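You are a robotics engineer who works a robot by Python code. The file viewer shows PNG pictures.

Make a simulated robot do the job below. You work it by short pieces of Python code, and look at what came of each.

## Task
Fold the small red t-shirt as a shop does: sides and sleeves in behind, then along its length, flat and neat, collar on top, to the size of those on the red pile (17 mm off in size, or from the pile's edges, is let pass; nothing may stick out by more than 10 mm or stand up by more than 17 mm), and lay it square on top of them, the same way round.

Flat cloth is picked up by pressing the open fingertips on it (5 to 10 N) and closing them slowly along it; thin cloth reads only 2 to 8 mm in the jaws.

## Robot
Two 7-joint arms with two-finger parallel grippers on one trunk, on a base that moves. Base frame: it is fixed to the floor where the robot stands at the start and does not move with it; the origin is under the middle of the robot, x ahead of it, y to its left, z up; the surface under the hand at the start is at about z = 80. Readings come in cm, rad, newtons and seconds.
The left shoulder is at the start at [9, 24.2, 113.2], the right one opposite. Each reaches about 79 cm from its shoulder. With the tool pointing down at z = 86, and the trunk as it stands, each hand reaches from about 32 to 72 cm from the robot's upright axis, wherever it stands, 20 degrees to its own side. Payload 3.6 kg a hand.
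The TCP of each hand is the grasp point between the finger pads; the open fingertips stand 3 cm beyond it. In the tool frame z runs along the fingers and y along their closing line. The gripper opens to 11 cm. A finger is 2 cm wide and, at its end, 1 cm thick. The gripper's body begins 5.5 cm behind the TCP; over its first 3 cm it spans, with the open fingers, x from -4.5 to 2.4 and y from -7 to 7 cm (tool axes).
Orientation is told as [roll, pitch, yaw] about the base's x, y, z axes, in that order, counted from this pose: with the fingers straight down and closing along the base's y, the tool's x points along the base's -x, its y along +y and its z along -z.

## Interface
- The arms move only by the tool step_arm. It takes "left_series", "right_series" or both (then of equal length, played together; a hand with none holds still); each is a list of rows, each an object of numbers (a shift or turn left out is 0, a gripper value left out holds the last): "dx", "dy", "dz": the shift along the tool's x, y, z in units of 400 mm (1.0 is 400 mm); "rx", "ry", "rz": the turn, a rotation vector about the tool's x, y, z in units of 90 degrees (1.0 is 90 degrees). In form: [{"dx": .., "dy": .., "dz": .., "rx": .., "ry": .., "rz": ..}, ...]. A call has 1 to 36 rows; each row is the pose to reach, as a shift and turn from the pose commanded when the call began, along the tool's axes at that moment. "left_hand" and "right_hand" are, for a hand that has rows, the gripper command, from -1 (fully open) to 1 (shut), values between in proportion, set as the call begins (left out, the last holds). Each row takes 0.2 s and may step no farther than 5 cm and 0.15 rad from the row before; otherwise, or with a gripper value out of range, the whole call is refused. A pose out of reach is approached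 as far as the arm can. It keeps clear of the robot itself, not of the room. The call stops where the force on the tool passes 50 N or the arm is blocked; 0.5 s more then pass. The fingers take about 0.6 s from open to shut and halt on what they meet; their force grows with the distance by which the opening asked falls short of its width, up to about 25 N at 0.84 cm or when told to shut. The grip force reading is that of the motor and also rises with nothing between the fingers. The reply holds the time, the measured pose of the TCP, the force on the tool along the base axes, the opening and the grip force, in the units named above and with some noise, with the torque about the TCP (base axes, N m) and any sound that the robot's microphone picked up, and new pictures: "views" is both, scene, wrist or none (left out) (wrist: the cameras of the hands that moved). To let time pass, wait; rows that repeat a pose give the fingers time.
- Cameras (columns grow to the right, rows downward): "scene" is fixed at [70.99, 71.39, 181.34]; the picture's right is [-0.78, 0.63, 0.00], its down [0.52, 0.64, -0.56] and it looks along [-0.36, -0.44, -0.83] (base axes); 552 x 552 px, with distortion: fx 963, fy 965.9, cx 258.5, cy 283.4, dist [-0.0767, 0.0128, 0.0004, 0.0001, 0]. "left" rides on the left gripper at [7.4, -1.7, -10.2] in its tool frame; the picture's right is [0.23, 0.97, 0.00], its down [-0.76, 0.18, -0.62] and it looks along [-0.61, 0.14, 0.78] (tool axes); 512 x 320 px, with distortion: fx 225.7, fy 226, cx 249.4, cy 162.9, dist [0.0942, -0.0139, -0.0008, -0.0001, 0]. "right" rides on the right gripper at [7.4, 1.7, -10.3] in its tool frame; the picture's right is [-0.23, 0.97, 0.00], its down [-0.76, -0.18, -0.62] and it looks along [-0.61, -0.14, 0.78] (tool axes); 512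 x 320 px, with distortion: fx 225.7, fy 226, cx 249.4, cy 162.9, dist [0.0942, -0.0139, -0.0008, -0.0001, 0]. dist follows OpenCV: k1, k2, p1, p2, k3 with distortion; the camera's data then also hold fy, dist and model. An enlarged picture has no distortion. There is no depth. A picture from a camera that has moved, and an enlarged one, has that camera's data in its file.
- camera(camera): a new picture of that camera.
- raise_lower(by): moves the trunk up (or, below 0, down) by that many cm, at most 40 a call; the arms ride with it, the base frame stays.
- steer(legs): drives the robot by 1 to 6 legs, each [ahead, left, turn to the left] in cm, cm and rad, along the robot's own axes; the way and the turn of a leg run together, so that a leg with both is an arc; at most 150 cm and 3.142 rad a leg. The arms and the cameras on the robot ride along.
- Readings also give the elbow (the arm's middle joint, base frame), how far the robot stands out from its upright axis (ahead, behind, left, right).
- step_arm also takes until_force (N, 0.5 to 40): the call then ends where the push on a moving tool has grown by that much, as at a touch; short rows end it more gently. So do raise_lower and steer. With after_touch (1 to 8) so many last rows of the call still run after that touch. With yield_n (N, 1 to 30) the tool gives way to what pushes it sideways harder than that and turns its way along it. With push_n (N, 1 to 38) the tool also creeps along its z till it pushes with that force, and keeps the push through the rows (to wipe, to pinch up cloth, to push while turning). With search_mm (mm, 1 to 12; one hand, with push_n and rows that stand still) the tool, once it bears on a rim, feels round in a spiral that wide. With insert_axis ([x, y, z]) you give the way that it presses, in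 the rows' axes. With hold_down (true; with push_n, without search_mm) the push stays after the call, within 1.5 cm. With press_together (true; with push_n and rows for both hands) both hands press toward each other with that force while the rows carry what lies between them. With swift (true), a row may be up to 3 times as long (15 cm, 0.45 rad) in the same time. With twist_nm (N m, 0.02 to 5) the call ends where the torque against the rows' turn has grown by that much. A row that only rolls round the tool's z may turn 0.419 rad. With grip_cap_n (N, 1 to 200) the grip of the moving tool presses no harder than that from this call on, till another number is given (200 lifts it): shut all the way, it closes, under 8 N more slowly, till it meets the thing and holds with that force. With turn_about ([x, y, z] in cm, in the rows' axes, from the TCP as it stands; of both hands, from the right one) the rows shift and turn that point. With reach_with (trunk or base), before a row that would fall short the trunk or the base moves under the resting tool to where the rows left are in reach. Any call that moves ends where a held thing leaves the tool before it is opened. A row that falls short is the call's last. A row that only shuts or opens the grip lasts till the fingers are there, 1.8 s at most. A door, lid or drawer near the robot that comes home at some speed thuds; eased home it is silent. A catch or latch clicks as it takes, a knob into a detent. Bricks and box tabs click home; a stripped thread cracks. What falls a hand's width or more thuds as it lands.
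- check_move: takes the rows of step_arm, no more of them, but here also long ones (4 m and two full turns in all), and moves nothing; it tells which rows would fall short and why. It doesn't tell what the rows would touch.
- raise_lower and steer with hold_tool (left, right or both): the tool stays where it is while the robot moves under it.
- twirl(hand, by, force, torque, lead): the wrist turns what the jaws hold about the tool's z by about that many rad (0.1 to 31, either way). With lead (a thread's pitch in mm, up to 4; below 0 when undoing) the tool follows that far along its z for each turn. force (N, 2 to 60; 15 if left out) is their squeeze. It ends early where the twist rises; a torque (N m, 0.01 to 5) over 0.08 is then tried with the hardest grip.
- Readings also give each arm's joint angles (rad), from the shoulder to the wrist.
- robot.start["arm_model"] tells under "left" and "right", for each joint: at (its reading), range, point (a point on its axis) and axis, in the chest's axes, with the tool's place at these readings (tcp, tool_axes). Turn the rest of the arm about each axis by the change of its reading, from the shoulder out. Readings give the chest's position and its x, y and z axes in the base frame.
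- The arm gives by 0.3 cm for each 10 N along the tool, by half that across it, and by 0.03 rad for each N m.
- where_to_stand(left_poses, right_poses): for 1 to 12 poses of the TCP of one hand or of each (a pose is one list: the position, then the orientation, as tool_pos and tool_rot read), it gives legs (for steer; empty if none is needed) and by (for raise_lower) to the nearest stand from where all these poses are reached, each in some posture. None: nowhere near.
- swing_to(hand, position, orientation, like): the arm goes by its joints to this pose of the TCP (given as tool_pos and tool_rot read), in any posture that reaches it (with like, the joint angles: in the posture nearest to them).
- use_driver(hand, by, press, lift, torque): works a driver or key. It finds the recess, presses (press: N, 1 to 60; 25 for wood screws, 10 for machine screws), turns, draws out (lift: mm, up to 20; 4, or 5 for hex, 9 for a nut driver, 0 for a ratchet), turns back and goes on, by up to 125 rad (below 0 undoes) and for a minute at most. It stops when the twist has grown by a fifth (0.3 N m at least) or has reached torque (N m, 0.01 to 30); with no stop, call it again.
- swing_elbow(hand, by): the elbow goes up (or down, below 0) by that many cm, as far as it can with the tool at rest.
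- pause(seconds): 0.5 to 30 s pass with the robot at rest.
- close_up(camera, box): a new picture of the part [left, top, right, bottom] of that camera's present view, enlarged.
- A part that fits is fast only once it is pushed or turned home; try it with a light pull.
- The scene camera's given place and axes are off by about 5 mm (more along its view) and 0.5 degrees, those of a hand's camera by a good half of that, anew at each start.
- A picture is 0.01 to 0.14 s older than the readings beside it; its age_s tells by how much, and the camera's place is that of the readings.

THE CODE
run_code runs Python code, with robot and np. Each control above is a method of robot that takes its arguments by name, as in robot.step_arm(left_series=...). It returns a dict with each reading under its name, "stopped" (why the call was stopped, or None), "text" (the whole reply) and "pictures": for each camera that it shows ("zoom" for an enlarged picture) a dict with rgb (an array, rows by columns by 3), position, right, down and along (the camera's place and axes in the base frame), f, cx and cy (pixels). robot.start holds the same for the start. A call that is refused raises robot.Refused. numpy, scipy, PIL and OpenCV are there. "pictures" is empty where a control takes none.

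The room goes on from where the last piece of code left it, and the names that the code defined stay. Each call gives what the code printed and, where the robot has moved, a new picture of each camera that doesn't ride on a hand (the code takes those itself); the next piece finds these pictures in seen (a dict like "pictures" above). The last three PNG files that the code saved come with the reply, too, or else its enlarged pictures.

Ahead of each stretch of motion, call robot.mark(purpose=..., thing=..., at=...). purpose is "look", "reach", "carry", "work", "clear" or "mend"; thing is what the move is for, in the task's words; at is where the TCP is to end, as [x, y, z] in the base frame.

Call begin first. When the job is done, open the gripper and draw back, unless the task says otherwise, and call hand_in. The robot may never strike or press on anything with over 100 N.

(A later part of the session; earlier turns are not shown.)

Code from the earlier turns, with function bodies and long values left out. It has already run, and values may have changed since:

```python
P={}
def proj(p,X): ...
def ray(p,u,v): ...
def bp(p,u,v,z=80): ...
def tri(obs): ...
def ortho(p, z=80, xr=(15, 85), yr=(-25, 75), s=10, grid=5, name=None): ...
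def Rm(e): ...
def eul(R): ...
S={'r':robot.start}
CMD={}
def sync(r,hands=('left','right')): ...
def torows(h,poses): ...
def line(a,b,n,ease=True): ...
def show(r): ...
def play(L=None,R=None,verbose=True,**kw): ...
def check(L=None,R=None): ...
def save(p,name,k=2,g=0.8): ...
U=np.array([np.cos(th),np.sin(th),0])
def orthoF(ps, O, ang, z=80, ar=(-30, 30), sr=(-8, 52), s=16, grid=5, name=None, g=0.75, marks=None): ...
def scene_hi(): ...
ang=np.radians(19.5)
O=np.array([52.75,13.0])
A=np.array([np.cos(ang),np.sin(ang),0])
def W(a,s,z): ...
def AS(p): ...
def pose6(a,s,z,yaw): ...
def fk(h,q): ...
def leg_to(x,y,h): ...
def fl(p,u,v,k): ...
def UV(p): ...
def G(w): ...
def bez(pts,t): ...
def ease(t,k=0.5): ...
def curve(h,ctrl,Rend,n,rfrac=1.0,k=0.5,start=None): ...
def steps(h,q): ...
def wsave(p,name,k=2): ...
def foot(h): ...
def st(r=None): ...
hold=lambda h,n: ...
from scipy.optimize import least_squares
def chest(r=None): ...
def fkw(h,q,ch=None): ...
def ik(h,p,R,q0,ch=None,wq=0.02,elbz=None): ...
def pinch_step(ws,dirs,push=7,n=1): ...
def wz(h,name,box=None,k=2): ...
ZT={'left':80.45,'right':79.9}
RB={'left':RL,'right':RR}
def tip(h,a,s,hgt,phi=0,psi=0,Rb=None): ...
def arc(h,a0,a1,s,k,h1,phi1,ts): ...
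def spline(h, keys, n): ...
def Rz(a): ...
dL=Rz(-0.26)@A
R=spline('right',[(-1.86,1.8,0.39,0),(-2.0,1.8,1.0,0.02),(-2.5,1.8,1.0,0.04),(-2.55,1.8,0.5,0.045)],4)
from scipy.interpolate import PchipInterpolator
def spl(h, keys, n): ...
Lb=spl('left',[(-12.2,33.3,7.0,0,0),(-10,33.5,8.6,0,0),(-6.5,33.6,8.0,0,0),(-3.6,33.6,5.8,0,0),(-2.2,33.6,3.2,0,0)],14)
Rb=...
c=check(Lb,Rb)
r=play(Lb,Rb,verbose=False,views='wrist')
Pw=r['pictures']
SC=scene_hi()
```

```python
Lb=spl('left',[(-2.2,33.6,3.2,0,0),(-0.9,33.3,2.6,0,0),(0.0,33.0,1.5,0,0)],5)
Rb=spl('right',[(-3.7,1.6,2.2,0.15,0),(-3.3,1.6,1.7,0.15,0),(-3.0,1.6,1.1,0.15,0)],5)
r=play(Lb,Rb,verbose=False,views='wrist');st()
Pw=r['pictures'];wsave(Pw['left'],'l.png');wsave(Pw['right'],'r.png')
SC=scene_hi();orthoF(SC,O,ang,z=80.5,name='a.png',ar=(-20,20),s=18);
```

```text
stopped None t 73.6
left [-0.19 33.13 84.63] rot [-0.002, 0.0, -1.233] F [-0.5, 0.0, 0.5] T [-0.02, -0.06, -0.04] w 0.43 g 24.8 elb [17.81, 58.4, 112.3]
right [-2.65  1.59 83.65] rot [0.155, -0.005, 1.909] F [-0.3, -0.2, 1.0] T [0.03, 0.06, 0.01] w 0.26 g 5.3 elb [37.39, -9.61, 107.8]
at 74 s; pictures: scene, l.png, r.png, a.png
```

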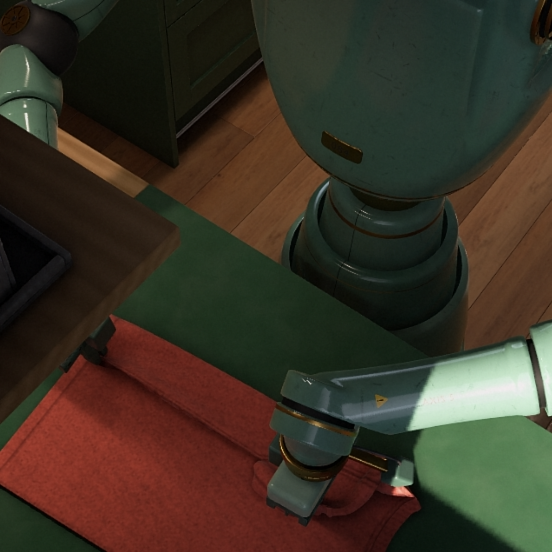

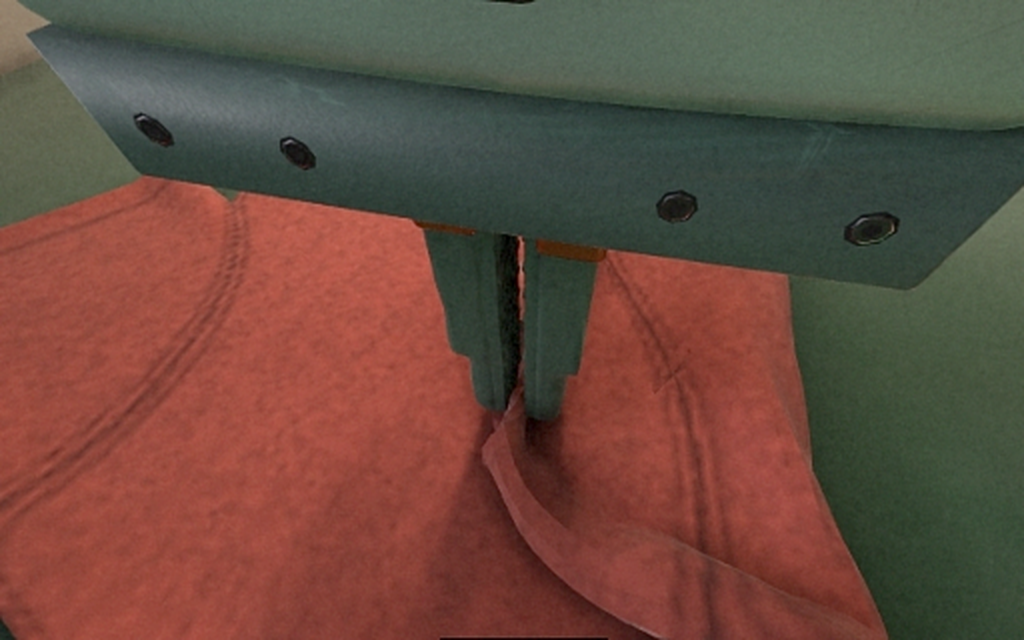

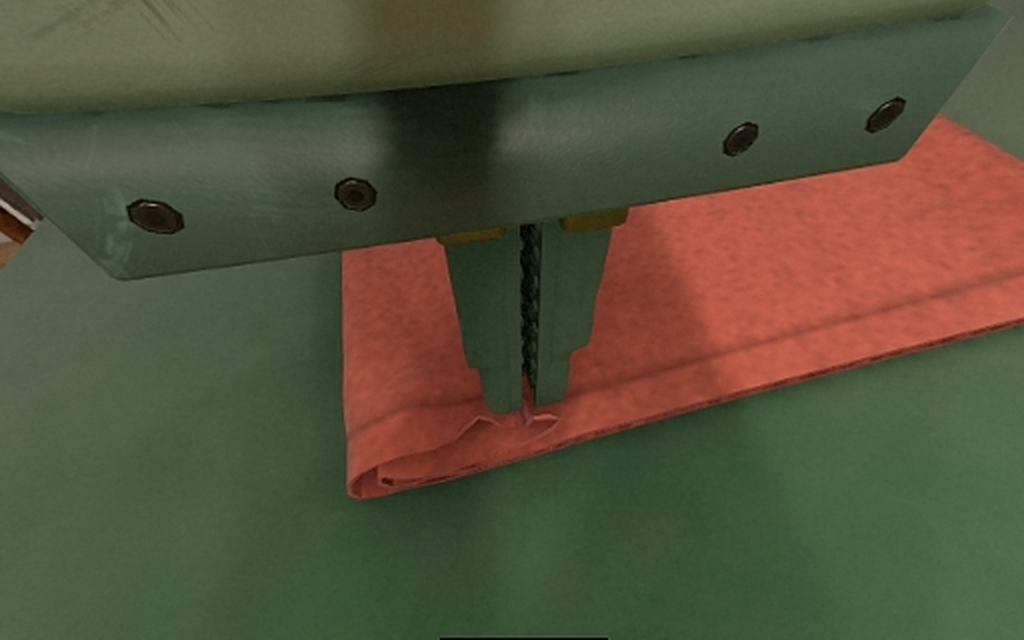

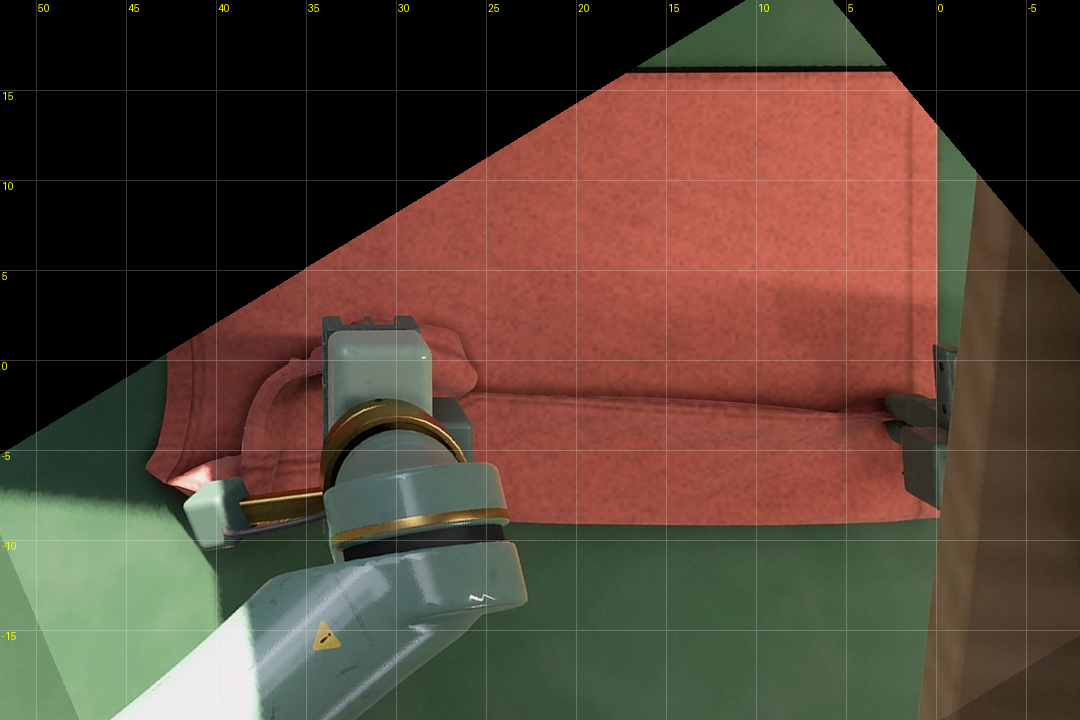

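```python
for u,v in [(884,638),(812,470),(800,380),(790,280)]:print('L',AS(bp(*fl(Pw['left'],u,v,2),81.0)))
p=robot.close_up(camera='scene',box=[310,420,440,550])['pictures']['zoom'];save(p,'z.png',k=1.6,g=0.6)
wz('left','l.png',box=[50,0,306,160]);
```

```text
L [-10.01  37.45  81.  ]
L [-9.15 33.65 81.  ]
L [-9.29 30.49 81.  ]
L [-9.56 25.68 81.  ]
at 74 s; pictures: z.png, l.png
```

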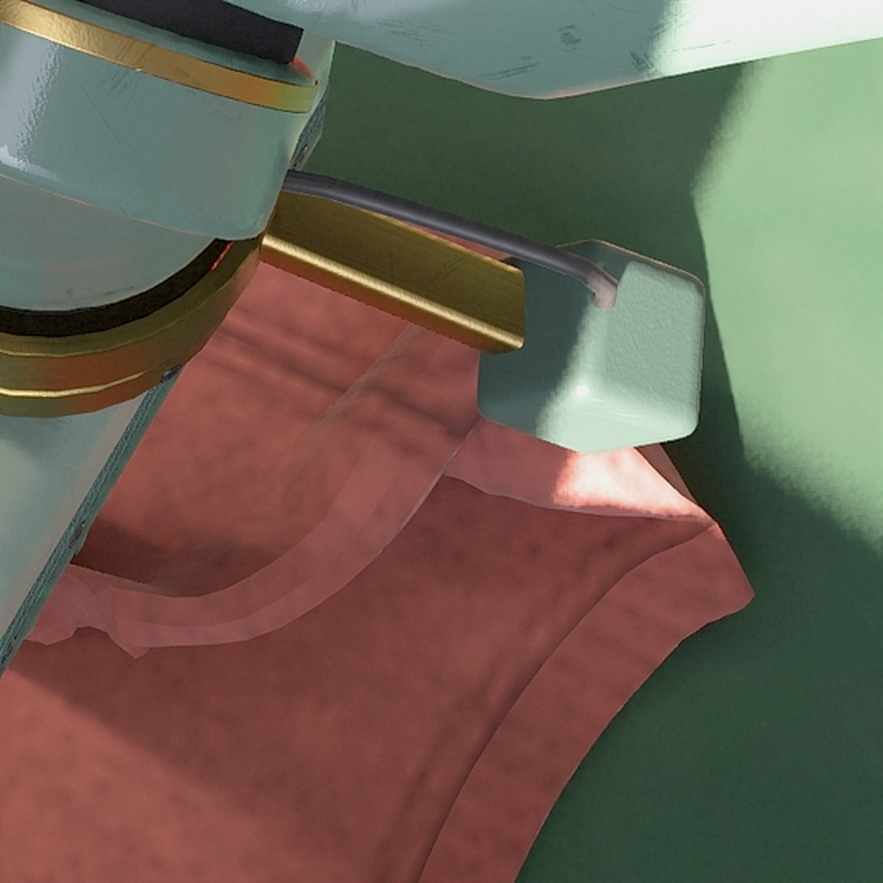

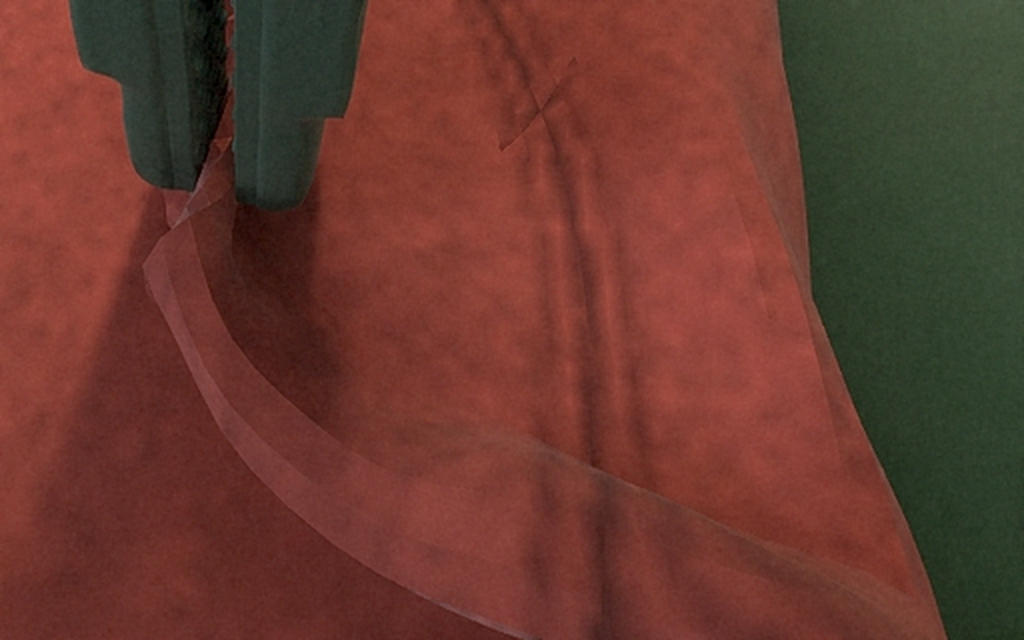

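```python
robot.mark(purpose='clear',thing='near side of the red t-shirt',at=[float(v) for v in tip('left',0,35,5)[0]])
Lb=spl('left',[(0.0,33.0,1.5,0,0),(0.6,33.0,1.6,0,0)],2)+spl('left',[(0.6,33.0,1.6,0,0),(0.6,33.5,4,0,0),(-1.5,37,5.5,0,0)],5)
Rb=spl('right',[(-3.0,1.6,1.1,0.15,0),(-2.6,1.6,1.3,0.12,0)],2)+spl('right',[(-2.6,1.6,1.3,0.12,0),(-1.8,1.6,3.8,0.05,0),(2.5,1.6,5.5,0,0)],5)
r=play(Lb,Rb,verbose=False,views='wrist',left_hand=G(3),right_hand=G(3.2));st()
Pw=r['pictures'];wsave(Pw['left'],'l.png');wsave(Pw['right'],'r.png')
orthoF(Pw['left'],O,ang,z=81.0,ar=(-14,16),sr=(22,48),s=28,grid=2,name='a.png',marks=[AS(f)[:2] for f in foot('left')]);
```

```text
stopped None t 75.5
left [-1.62 37.1  88.73] rot [-0.002, -0.002, -1.233] F [0.7, -0.1, 0.2] T [0.01, 0.09, 0.0] w 3.02 g 0.0 elb [14.6, 61.78, 114.81]
right [ 2.44  1.52 88.07] rot [0.015, -0.001, 1.909] F [0.0, -0.3, 0.0] T [0.03, 0.0, -0.01] w 3.17 g 0.0 elb [38.3, -8.3, 110.22]
at 75 s; pictures: scene, l.png, r.png, a.png
```

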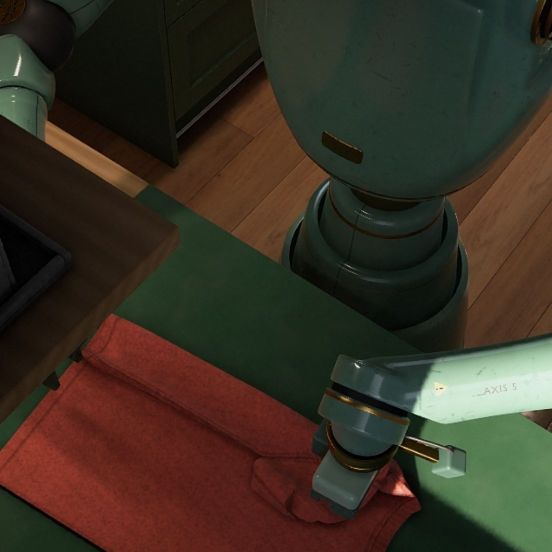

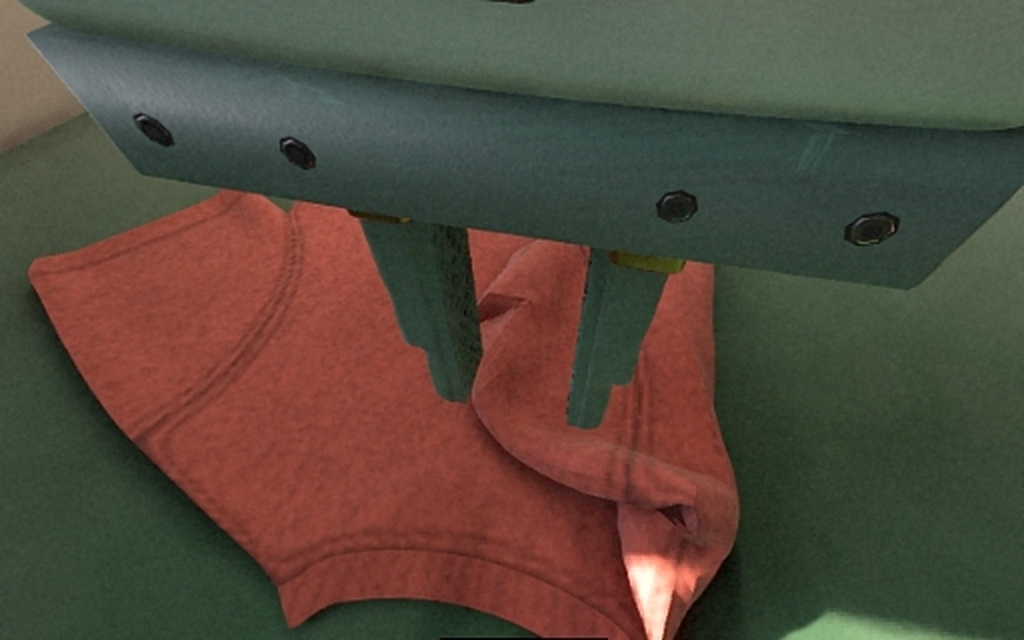

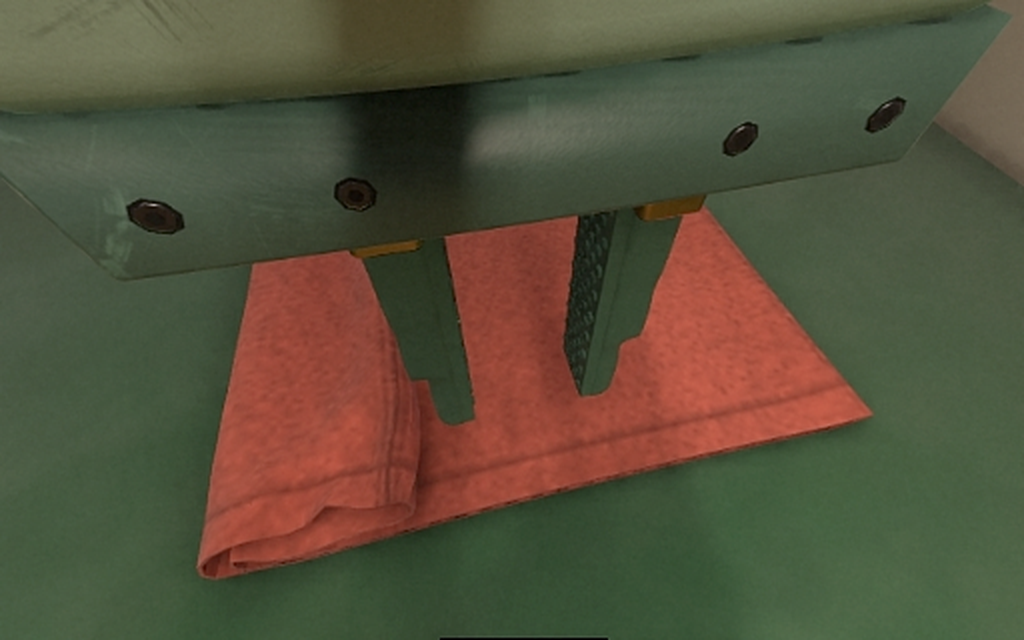

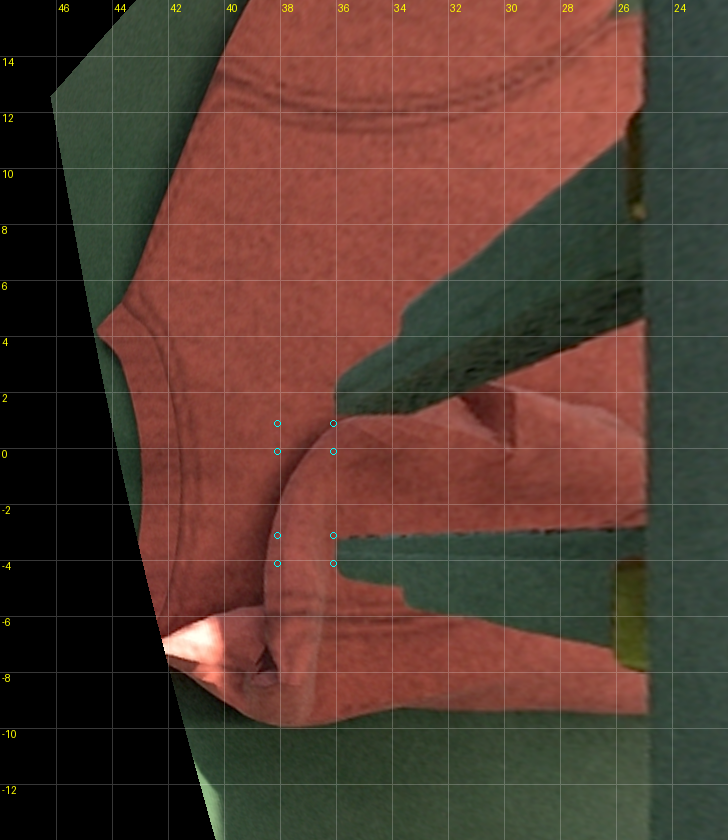

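```python
robot.mark(purpose='work',thing='near shoulder of the red t-shirt',at=[float(v) for v in tip('left',1,37.8,0.9)[0]])
Lb=spl('left',[(-1.5,37,5.5,0,0),(-2.2,37.1,2.5,-.15,0),(-2.3,37.1,0.87,-.2,0)],6)+spl('left',[(-2.3,37.1,0.87,-.2,0),(0.9,38.0,0.87,-.2,0)],6)
r=play(Lb,None,verbose=False,views='wrist');st()
Pw['left']=r['pictures']['left'];wsave(Pw['left'],'l.png')
orthoF(Pw['left'],O,ang,z=81.0,ar=(-14,16),sr=(22,48),s=28,grid=2,name='a.png',marks=[AS(f)[:2] for f in foot('left')]);
```

```text
stopped None t 78.4
left [ 0.29 38.08 84.1 ] rot [0.194, 0.005, -1.229] F [0.7, 0.5, 2.7] T [-0.02, -0.02, -0.01] w 2.93 g 0.1 elb [13.4, 61.8, 112.09]
right [ 2.41  1.52 88.06] rot [0.014, -0.001, 1.909] F [0.0, -0.2, 0.0] T [0.02, 0.0, 0.0] w 3.17 g 0.0 elb [38.3, -8.4, 110.11]
at 79 s; pictures: scene, l.png, a.png
```

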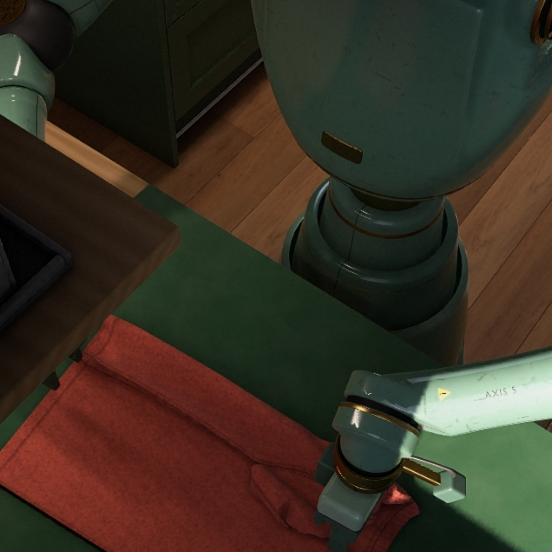

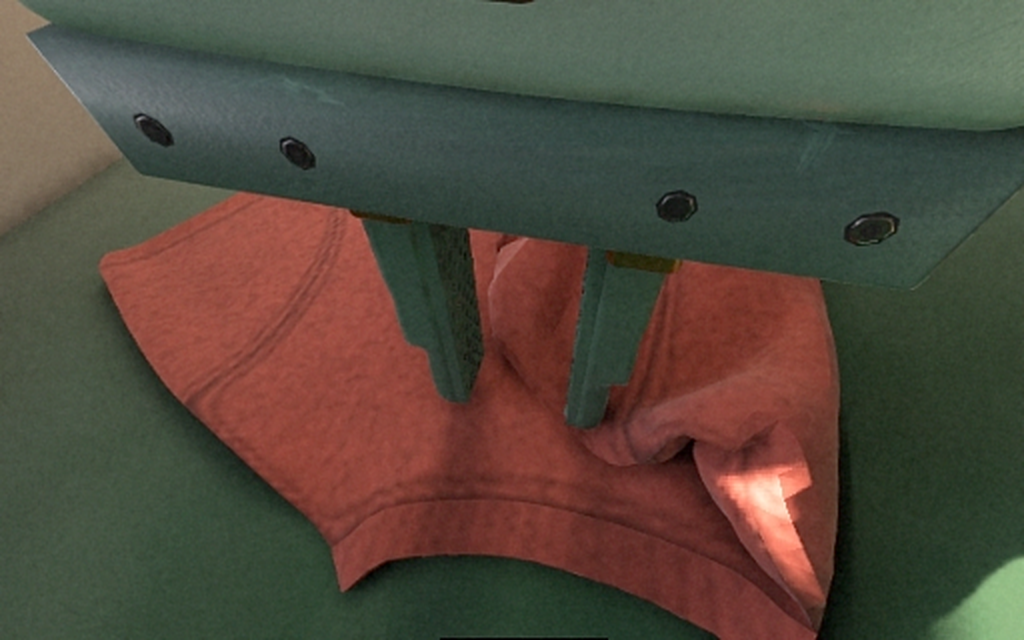

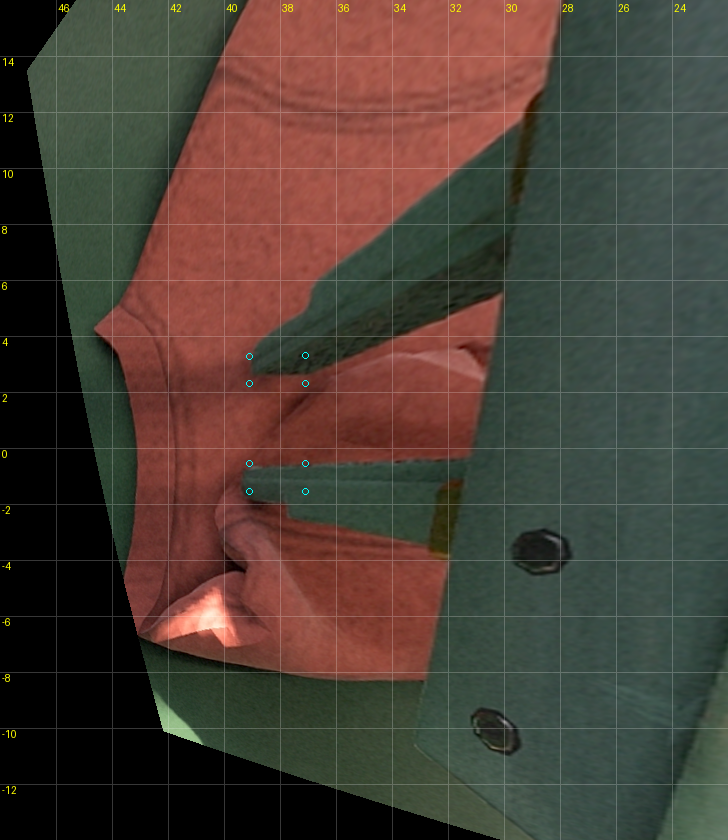

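```python
Lb=spl('left',[(0.9,38.0,0.87,-.2,0),(-1.3,38.4,0.87,-.2,0)],5)
r=play(Lb,None,verbose=False,views='wrist');st()
Pw['left']=r['pictures']['left'];wsave(Pw['left'],'l.png')
orthoF(Pw['left'],O,ang,z=81.0,ar=(-14,16),sr=(22,48),s=28,grid=2,name='a.png',marks=[AS(f)[:2] for f in foot('left')]);
```

```text
stopped None t 80.0
left [-2.02 38.46 84.08] rot [0.194, 0.005, -1.229] F [1.1, 0.6, 2.6] T [-0.02, -0.02, 0.01] w 2.93 g 0.0 elb [12.09, 62.79, 112.6]
right [ 2.42  1.53 88.04] rot [0.014, -0.001, 1.909] F [0.1, -0.1, 0.0] T [0.01, 0.0, 0.0] w 3.17 g 0.1 elb [38.4, -8.41, 110.09]
at 80 s; pictures: scene, l.png, a.png
```

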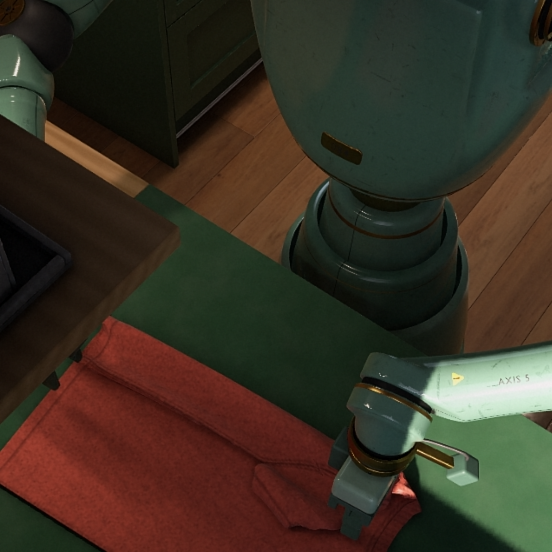

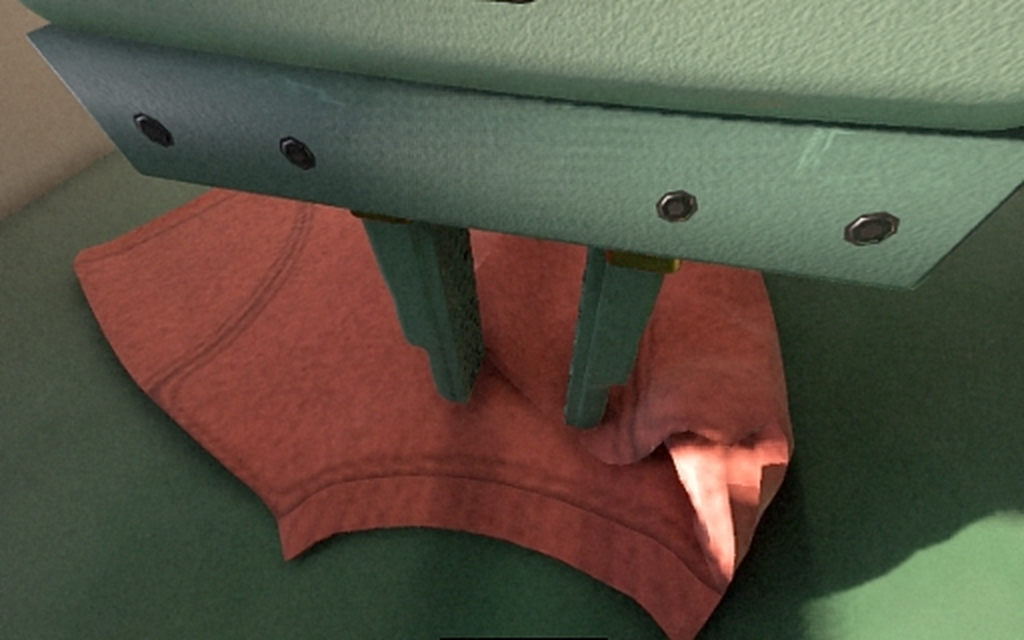

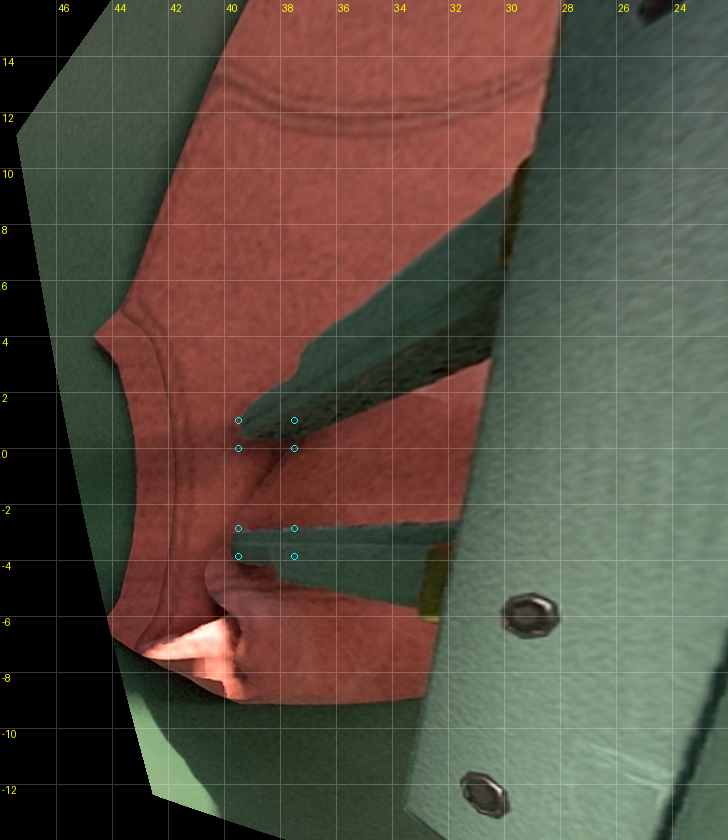

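```python
chs=[(np.array([7.14,0.03,113.59]),np.array([[0.9804,0.0,-0.1972],[0.0,1.0,-0.0002],[0.1972,0.0002,0.9804]]).T),
(np.array([3.97,13.33,113.52]),np.array([[0.9503,0.2402,-0.198],[-0.2451,0.9695,-0.0001],[0.1919,0.0487,0.9802]]).T),
(np.array([1.44,12.69,121.44]),np.array([[0.962,0.2431,-0.1246],[-0.245,0.9695,-0.0003],[0.1207,0.0308,0.9922]]).T)]
ps=P['scene']
def trich(px):
    f=lambda X:np.concatenate([proj(ps,c+C@X)-np.array(p) for (c,C),p in zip(chs,px) if p is not None])
    s=least_squares(f,np.array([10,0,-20.]));return s.x.round(1),s.fun.round(1)
print('plate',trich([(241,141),(335,195),(343,148)]))
print('ridge',trich([(310,40),(452,105),None]))
for pitch,cx,cz in [(0.198,7.3,113.5),(0.28,10.1,104.5),(0.337,12,98.5)]:
    for X in (trich([(241,141),(335,195),(343,148)])[0],trich([(310,40),(452,105),None])[0]):
        print(pitch,round(cx+X[0]*np.cos(pitch)+X[2]*np.sin(pitch),1),round(cz-X[0]*np.sin(pitch)+X[2]*np.cos(pitch),1))
print(S['r']['robot x, y, heading'],AS([-3.3,11.83,0]),UV([-3.3,11.83,0]))
```

```text
plate (array([ 14.4,   0.1, -27. ]), array([ 0.1, -1.3,  0.8,  0.7, -0.6,  0.5]))
ridge (array([10. , 13.2, -1.3]), array([-2.2,  6.9,  1. , -6.9]))
0.198 16.1 84.2
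0.198 16.8 110.3
0.28 16.5 74.6
0.28 19.4 100.5
0.337 16.7 68.3
0.337 21.0 94.0
[-3.29, 11.83, 0.248] [-53.23  17.61   0.  ] [-0.53 12.27  0.  ]
at 80 s; pictures: none, as the robot has not moved
```

```python
robot.mark(purpose='reach',thing='far sleeve and hem of the red t-shirt',at=[float(v) for v in tip('left',22.5,33.4,4)[0]])
Lb=spl('left',[(-1.3,38.4,0.87,-.2,0),(-1.0,38.2,3.5,-.15,0),(3,36,5.5,-.05,0),(9,34,5.5,0,0)],8)
Rb=spl('right',[(2.5,1.6,5.5,0,0),(6,2.5,5.2,0,0)],8)
c=check(Lb,Rb)
r=play(Lb,Rb,verbose=False);st()
x,y,h=S['r']['robot x, y, heading']
lg=leg_to(x+4.5*U[0],y+4.5*U[1],0.21);print(lg)
r=robot.steer(legs=[lg]);S['r']=r;sync(r);print(r['text'])
```

```text
every row is in reach
stopped None t 82.1
left [ 8.91 34.07 88.68] rot [-0.005, 0.002, -1.232] F [-0.7, -0.2, 0.1] T [0.03, -0.09, 0.0] w 2.98 g 0.1 elb [22.2, 54.1, 113.9]
right [ 5.96  2.45 87.68] rot [0.009, -0.005, 1.91] F [0.0, -0.3, -0.1] T [0.04, 0.01, 0.0] w 3.17 g 0.1 elb [37.88, -3.5, 110.9]
[4.500270466751804, -0.0016285038936821507, -0.038000000000000006]
time_s: 83.5
left_tool_pos: [55.44, 47.11, 88.7]
left_tool_rot: [-0.002, 0.004, -1.269]
left_wrist_force: [-0.2, 0.1, 0.1]
left_torque: [-0.01, -0.03, 0.0]
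left_width: 2.98
left_gripper_force: 0.0
left_joint angles: [1.436, 0.452, -1.55, 1.011, 1.915, -1.642, -0.415]
left_elbow: [28.11, 54.29, 113.9]
right_tool_pos: [62.02, 16.04, 87.8]
right_tool_rot: [0.009, -0.005, 1.873]
right_wrist_force: [0.1, -0.3, 0.3]
right_torque: [0.03, 0.01, 0.01]
right_width: 3.17
right_gripper_force: 0.0
right_joint angles: [1.332, 0.108, -1.309, 0.796, 1.723, -1.777, -0.45]
right_elbow: [41.69, -4.1, 110.91]
trunk travel left (down, up): [-32.8, 43.5]
robot x, y, heading: [1.77, 12.9, 0.205]
stands out: [66.0, 31.0, 42.0, 32.0]
chest position: [5.77, 13.52, 121.5]
chest axes: [[0.9706, 0.2069, -0.1232], [-0.2085, 0.978, -0.0001], [0.1205, 0.0258, 0.9924]]
at 84 s; pictures: scene
```

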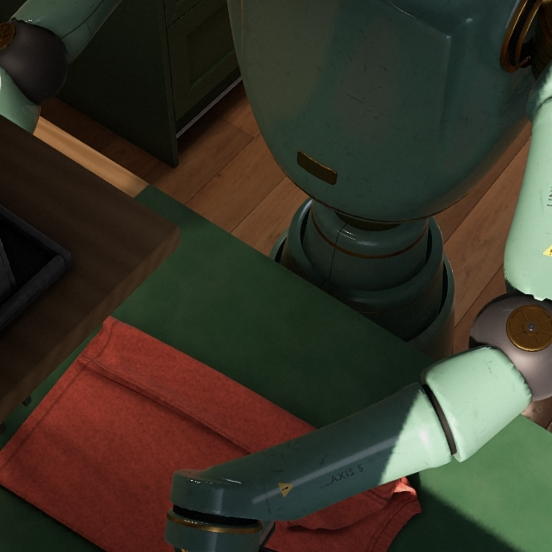

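```python
r=robot.raise_lower(by=-10.5,hold_tool='both');S['r']=r;sync(r);st()
print(r['chest position'])
Lb=line(CMD['left'],tip('left',22.3,33.3,3.2),7)
Rb=line(CMD['right'],tip('right',14.6,1.7,3.2),7)
c=check(Lb+[tip('left',23.0,33.3,0)],Rb+[tip('right',15,1.7,0)])
if 'every row' in c['text']:
    r=play(Lb,Rb,verbose=False,views='wrist',left_hand=G(3.0),right_hand=G(3.0));st()
    Pw=r['pictures']
    orthoF(Pw['left'],O,ang,z=80.6,ar=(4,30),sr=(22,46),s=28,grid=2,name='a.png',marks=[AS(f)[:2] for f in foot('left')])
    orthoF(Pw['right'],O,ang,z=80.1,ar=(0,22),sr=(-4,18),s=28,grid=2,name='b.png',marks=[AS(f)[:2] for f in foot('right')]);
```

```text
stopped None t 85.8
left [13.99 31.23 88.75] rot [-0.002, 0.005, -1.269] F [0.0, 0.2, 0.1] T [-0.02, 0.0, 0.0] w 2.98 g 0.0 elb [29.31, 59.37, 108.72]
right [ 9.81 -0.28 87.86] rot [0.007, -0.005, 1.871] F [0.3, -0.2, 0.0] T [0.03, 0.03, 0.01] w 3.17 g 0.0 elb [47.01, -8.59, 104.38]
[9.44, 14.33, 110.96]
every row is in reach
stopped None t 87.6
left [22.3  33.28 86.51] rot [-0.007, -0.002, -1.234] F [0.2, 0.4, -0.3] T [-0.07, 0.03, 0.0] w 2.98 g 0.0 elb [33.8, 52.79, 107.2]
right [14.54  1.72 85.97] rot [0.004, -0.004, 1.913] F [0.0, -0.4, 0.0] T [0.04, -0.01, 0.0] w 3.17 g 0.0 elb [46.21, -1.8, 104.51]
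at 88 s; pictures: scene, a.png, b.png
```

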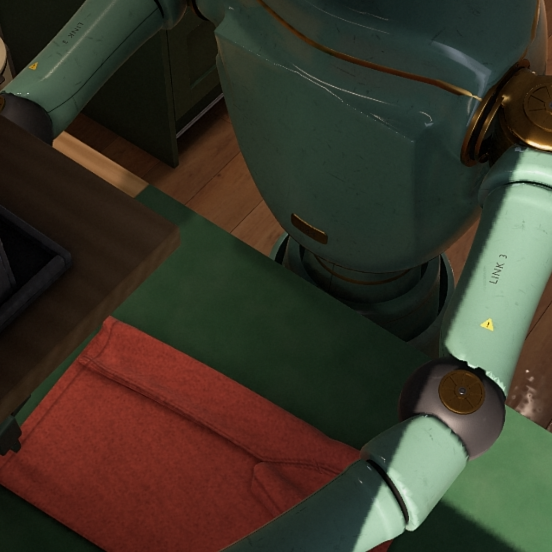

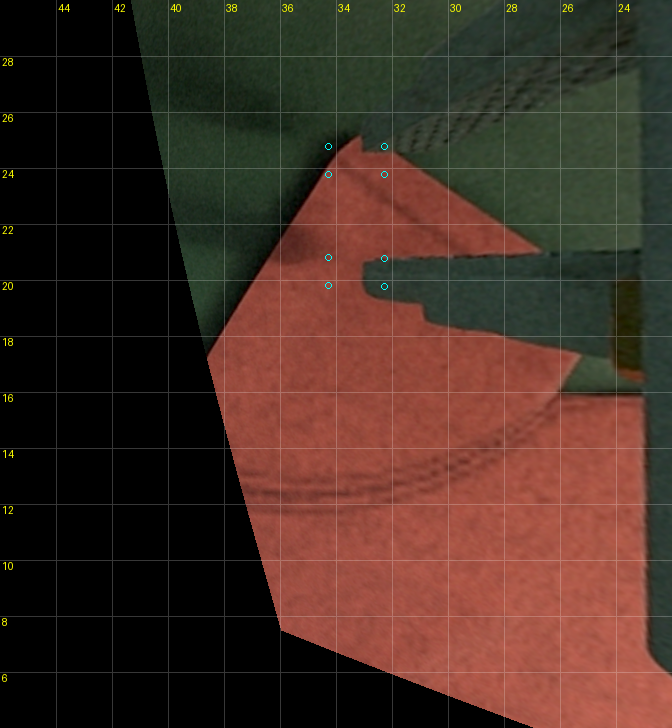

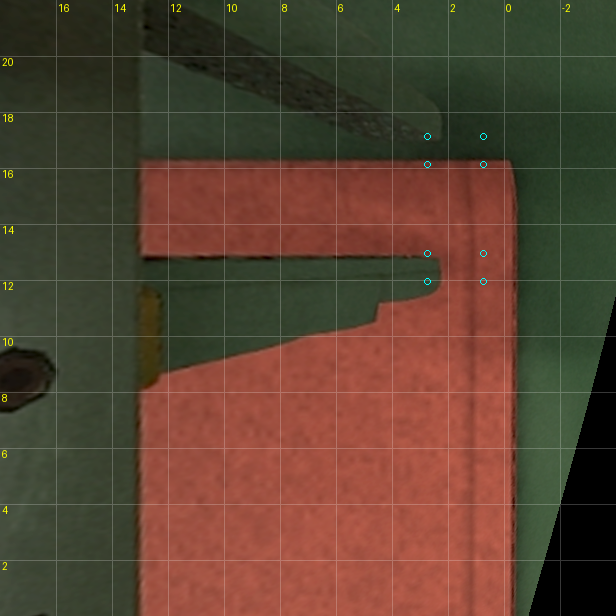

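```python
ZT['left']=80.4
L=line(CMD['left'],tip('left',22.8,33.2,0.9,0.01),4)
R=line(CMD['right'],tip('right',15.0,1.7,0.9,0.03),4)
robot.mark(purpose='reach',thing='far sleeve and hem of the red t-shirt',at=[float(v) for v in tip('left',22.8,33.2,0.1)[0]])
r=play(L,R,verbose=False)
r=play(hold('left',7),hold('right',7),push_n=7,verbose=False);st()
robot.mark(purpose='work',thing='far side of the red t-shirt',at=[float(v) for v in tip('left',21.4,33.2,0.1)[0]])
for wl,wr,k in [(2.4,2.5,1.6),(1.8,1.9,1.1)]:
    r=pinch_step({'left':wl,'right':wr},{'left':-A*k,'right':-A*k})
st()
wz('left','l.png');wz('right','r.png');
```

```text
stopped None t 90.6
left [22.79 33.23 83.5 ] rot [-0.007, 0.002, -1.232] F [-1.2, 1.6, 7.4] T [0.04, -0.14, 0.02] w 2.98 g 0.0 elb [34.51, 50.79, 105.8]
right [15.03  1.74 82.92] rot [0.03, 0.001, 1.915] F [2.2, 1.2, 5.6] T [-0.01, 0.07, 0.0] w 3.12 g 0.0 elb [45.29, 0.61, 103.7]
stopped None t 93.0
left [22.15 33.22 83.52] rot [-0.002, -0.005, -1.229] F [3.7, 1.1, 6.9] T [-0.03, -0.16, 0.01] w 1.73 g 0.7 elb [33.7, 52.5, 105.59]
right [14.28  1.75 82.92] rot [0.028, -0.004, 1.911] F [3.4, 1.4, 7.8] T [0.01, -0.03, 0.01] w 1.94 g 0.0 elb [45.6, -0.91, 103.11]
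at 93 s; pictures: scene, l.png, r.png
```

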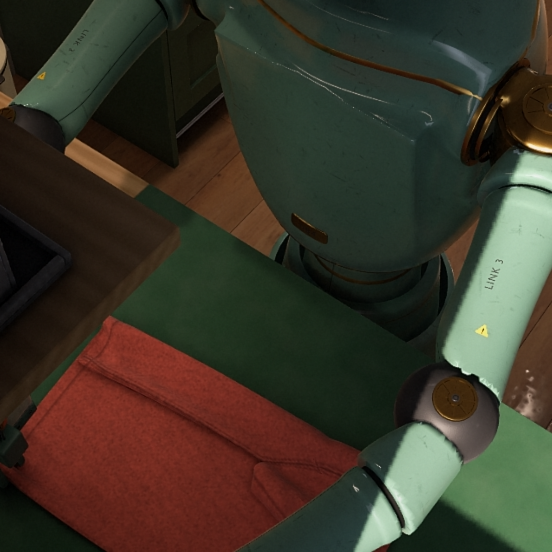

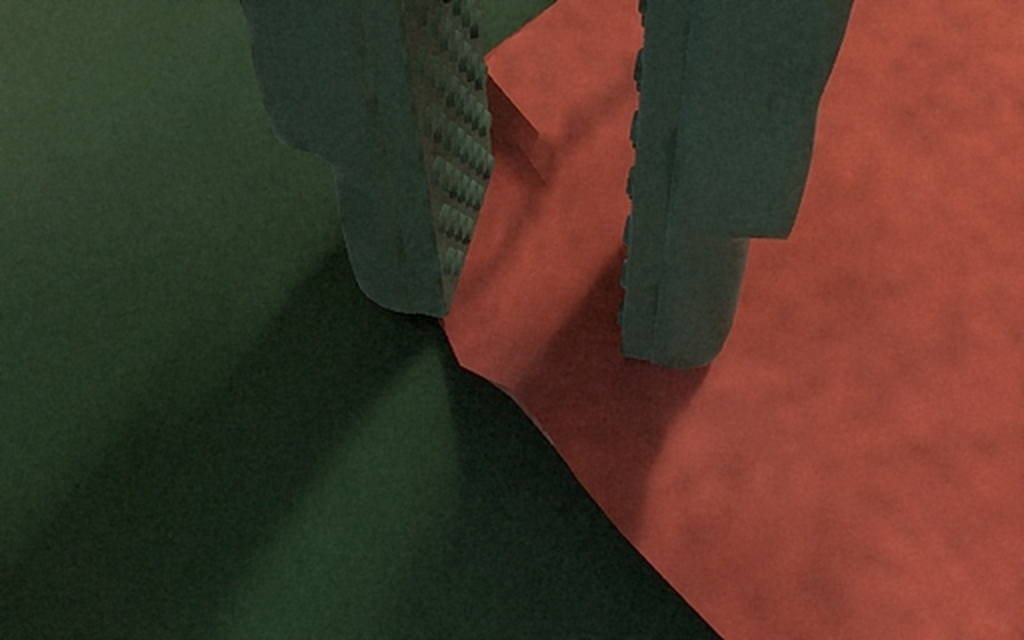

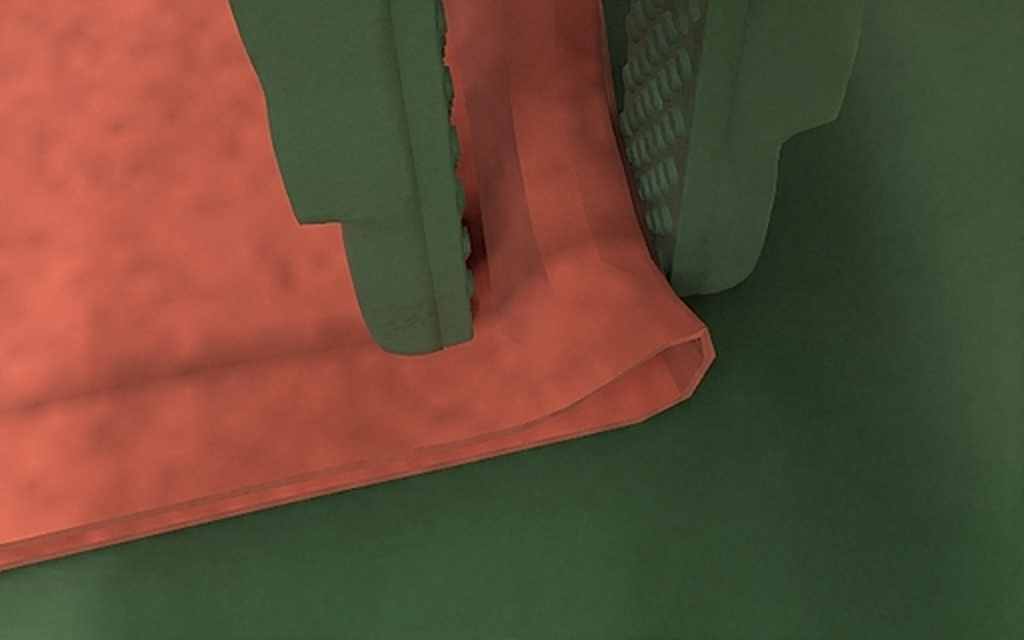

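```python
r=pinch_step({'left':1.2,'right':1.25},{'left':-A,'right':-A})
r=pinch_step({'left':0,'right':0},{'left':-A,'right':-A},n=3);st()
wz('left','l.png');wz('right','r.png');
```

```text
stopped None t 94.7
left [21.46 33.2  83.51] rot [0.0, -0.005, -1.227] F [3.5, 1.2, 6.6] T [0.01, -0.14, 0.0] w 0.26 g 2.7 elb [33.09, 53.59, 105.49]
right [13.61  1.75 82.94] rot [0.023, -0.004, 1.913] F [3.7, 1.5, 6.9] T [0.04, -0.07, 0.01] w 0.29 g 5.1 elb [45.81, -2.09, 102.69]
at 95 s; pictures: scene, l.png, r.png
```

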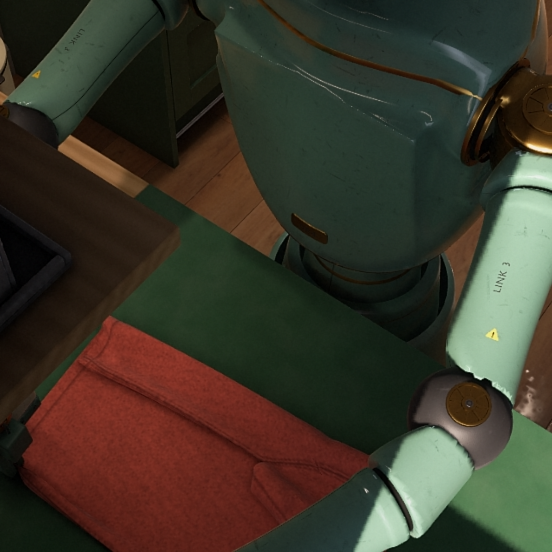

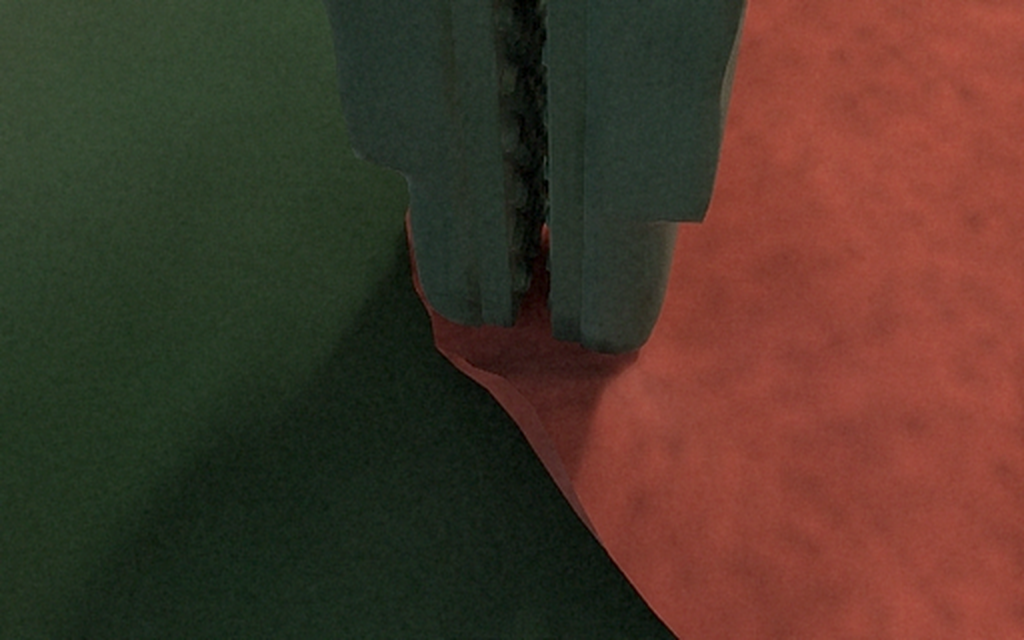

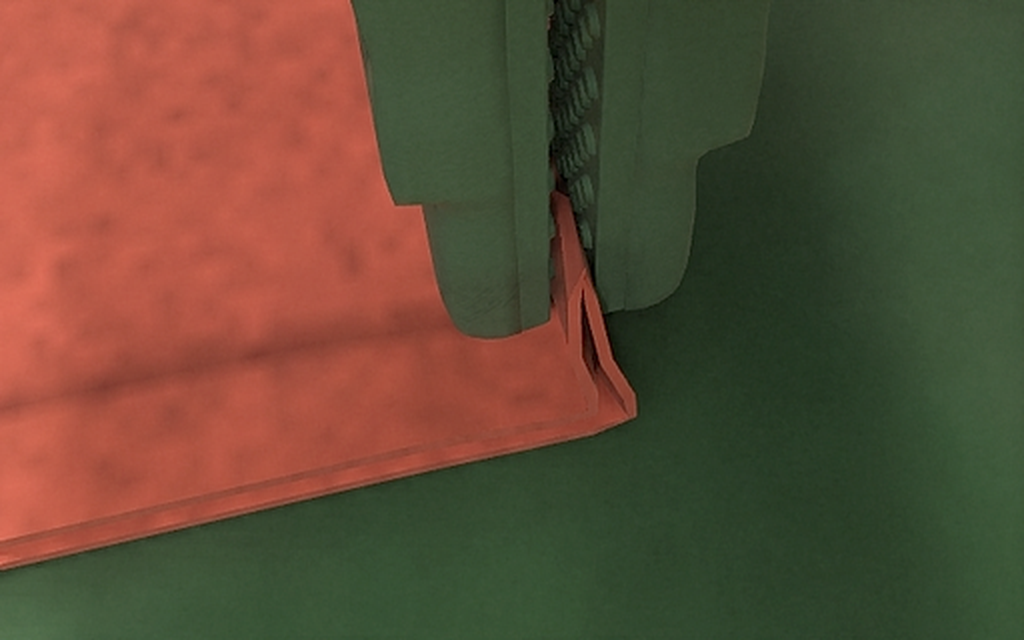

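```python
def arc2(h,a0,a1,s,k,h1,phi1,ts,s1=None):
    c=(a0+a1)/2;Lr=(a1-a0)/2;out=[]
    for t in ts:
        out.append(tip(h,c-Lr*np.cos(np.pi*t),s if s1 is None else s+(s1-s)*t,0.1+k*abs(Lr)*np.sin(np.pi*t)+h1*t,phi1*t))
    return out
ts=np.linspace(0,1,21)[1:]
La=arc2('left',21.4,-2.6,33.2,0.88,1.7,-0.55,ts);Ra=arc2('right',13.6,4.3,1.75,0.9,1.1,-0.55,ts)
print(steps('left',La),steps('right',Ra))
c=check(La,Ra)
robot.mark(purpose='work',thing='far side of the red t-shirt',at=[float(v) for v in La[-1][0]])
r=play(La[:5],Ra[:5],verbose=False,views='wrist');st()
Pw=r['pictures'];wsave(Pw['left'],'l.png');wsave(Pw['right'],'r.png')
```

```text
(np.float64(1.9664750528636599), 0.028155354535911028) (np.float64(0.8121083317974411), 0.05069614111285041)
every row is in reach
stopped None t 96.2
left [17.44 33.18 91.02] rot [0.122, 0.005, -1.236] F [-0.1, 0.6, -0.5] T [-0.07, -0.04, -0.02] w 0.17 g 25.5 elb [28.99, 59.8, 109.0]
right [11.78  1.83 85.86] rot [-0.131, 0.005, 1.913] F [0.0, -0.3, 0.2] T [0.06, 0.01, 0.03] w 0.29 g 5.4 elb [46.59, -7.19, 102.6]
at 96 s; pictures: scene, l.png, r.png
```

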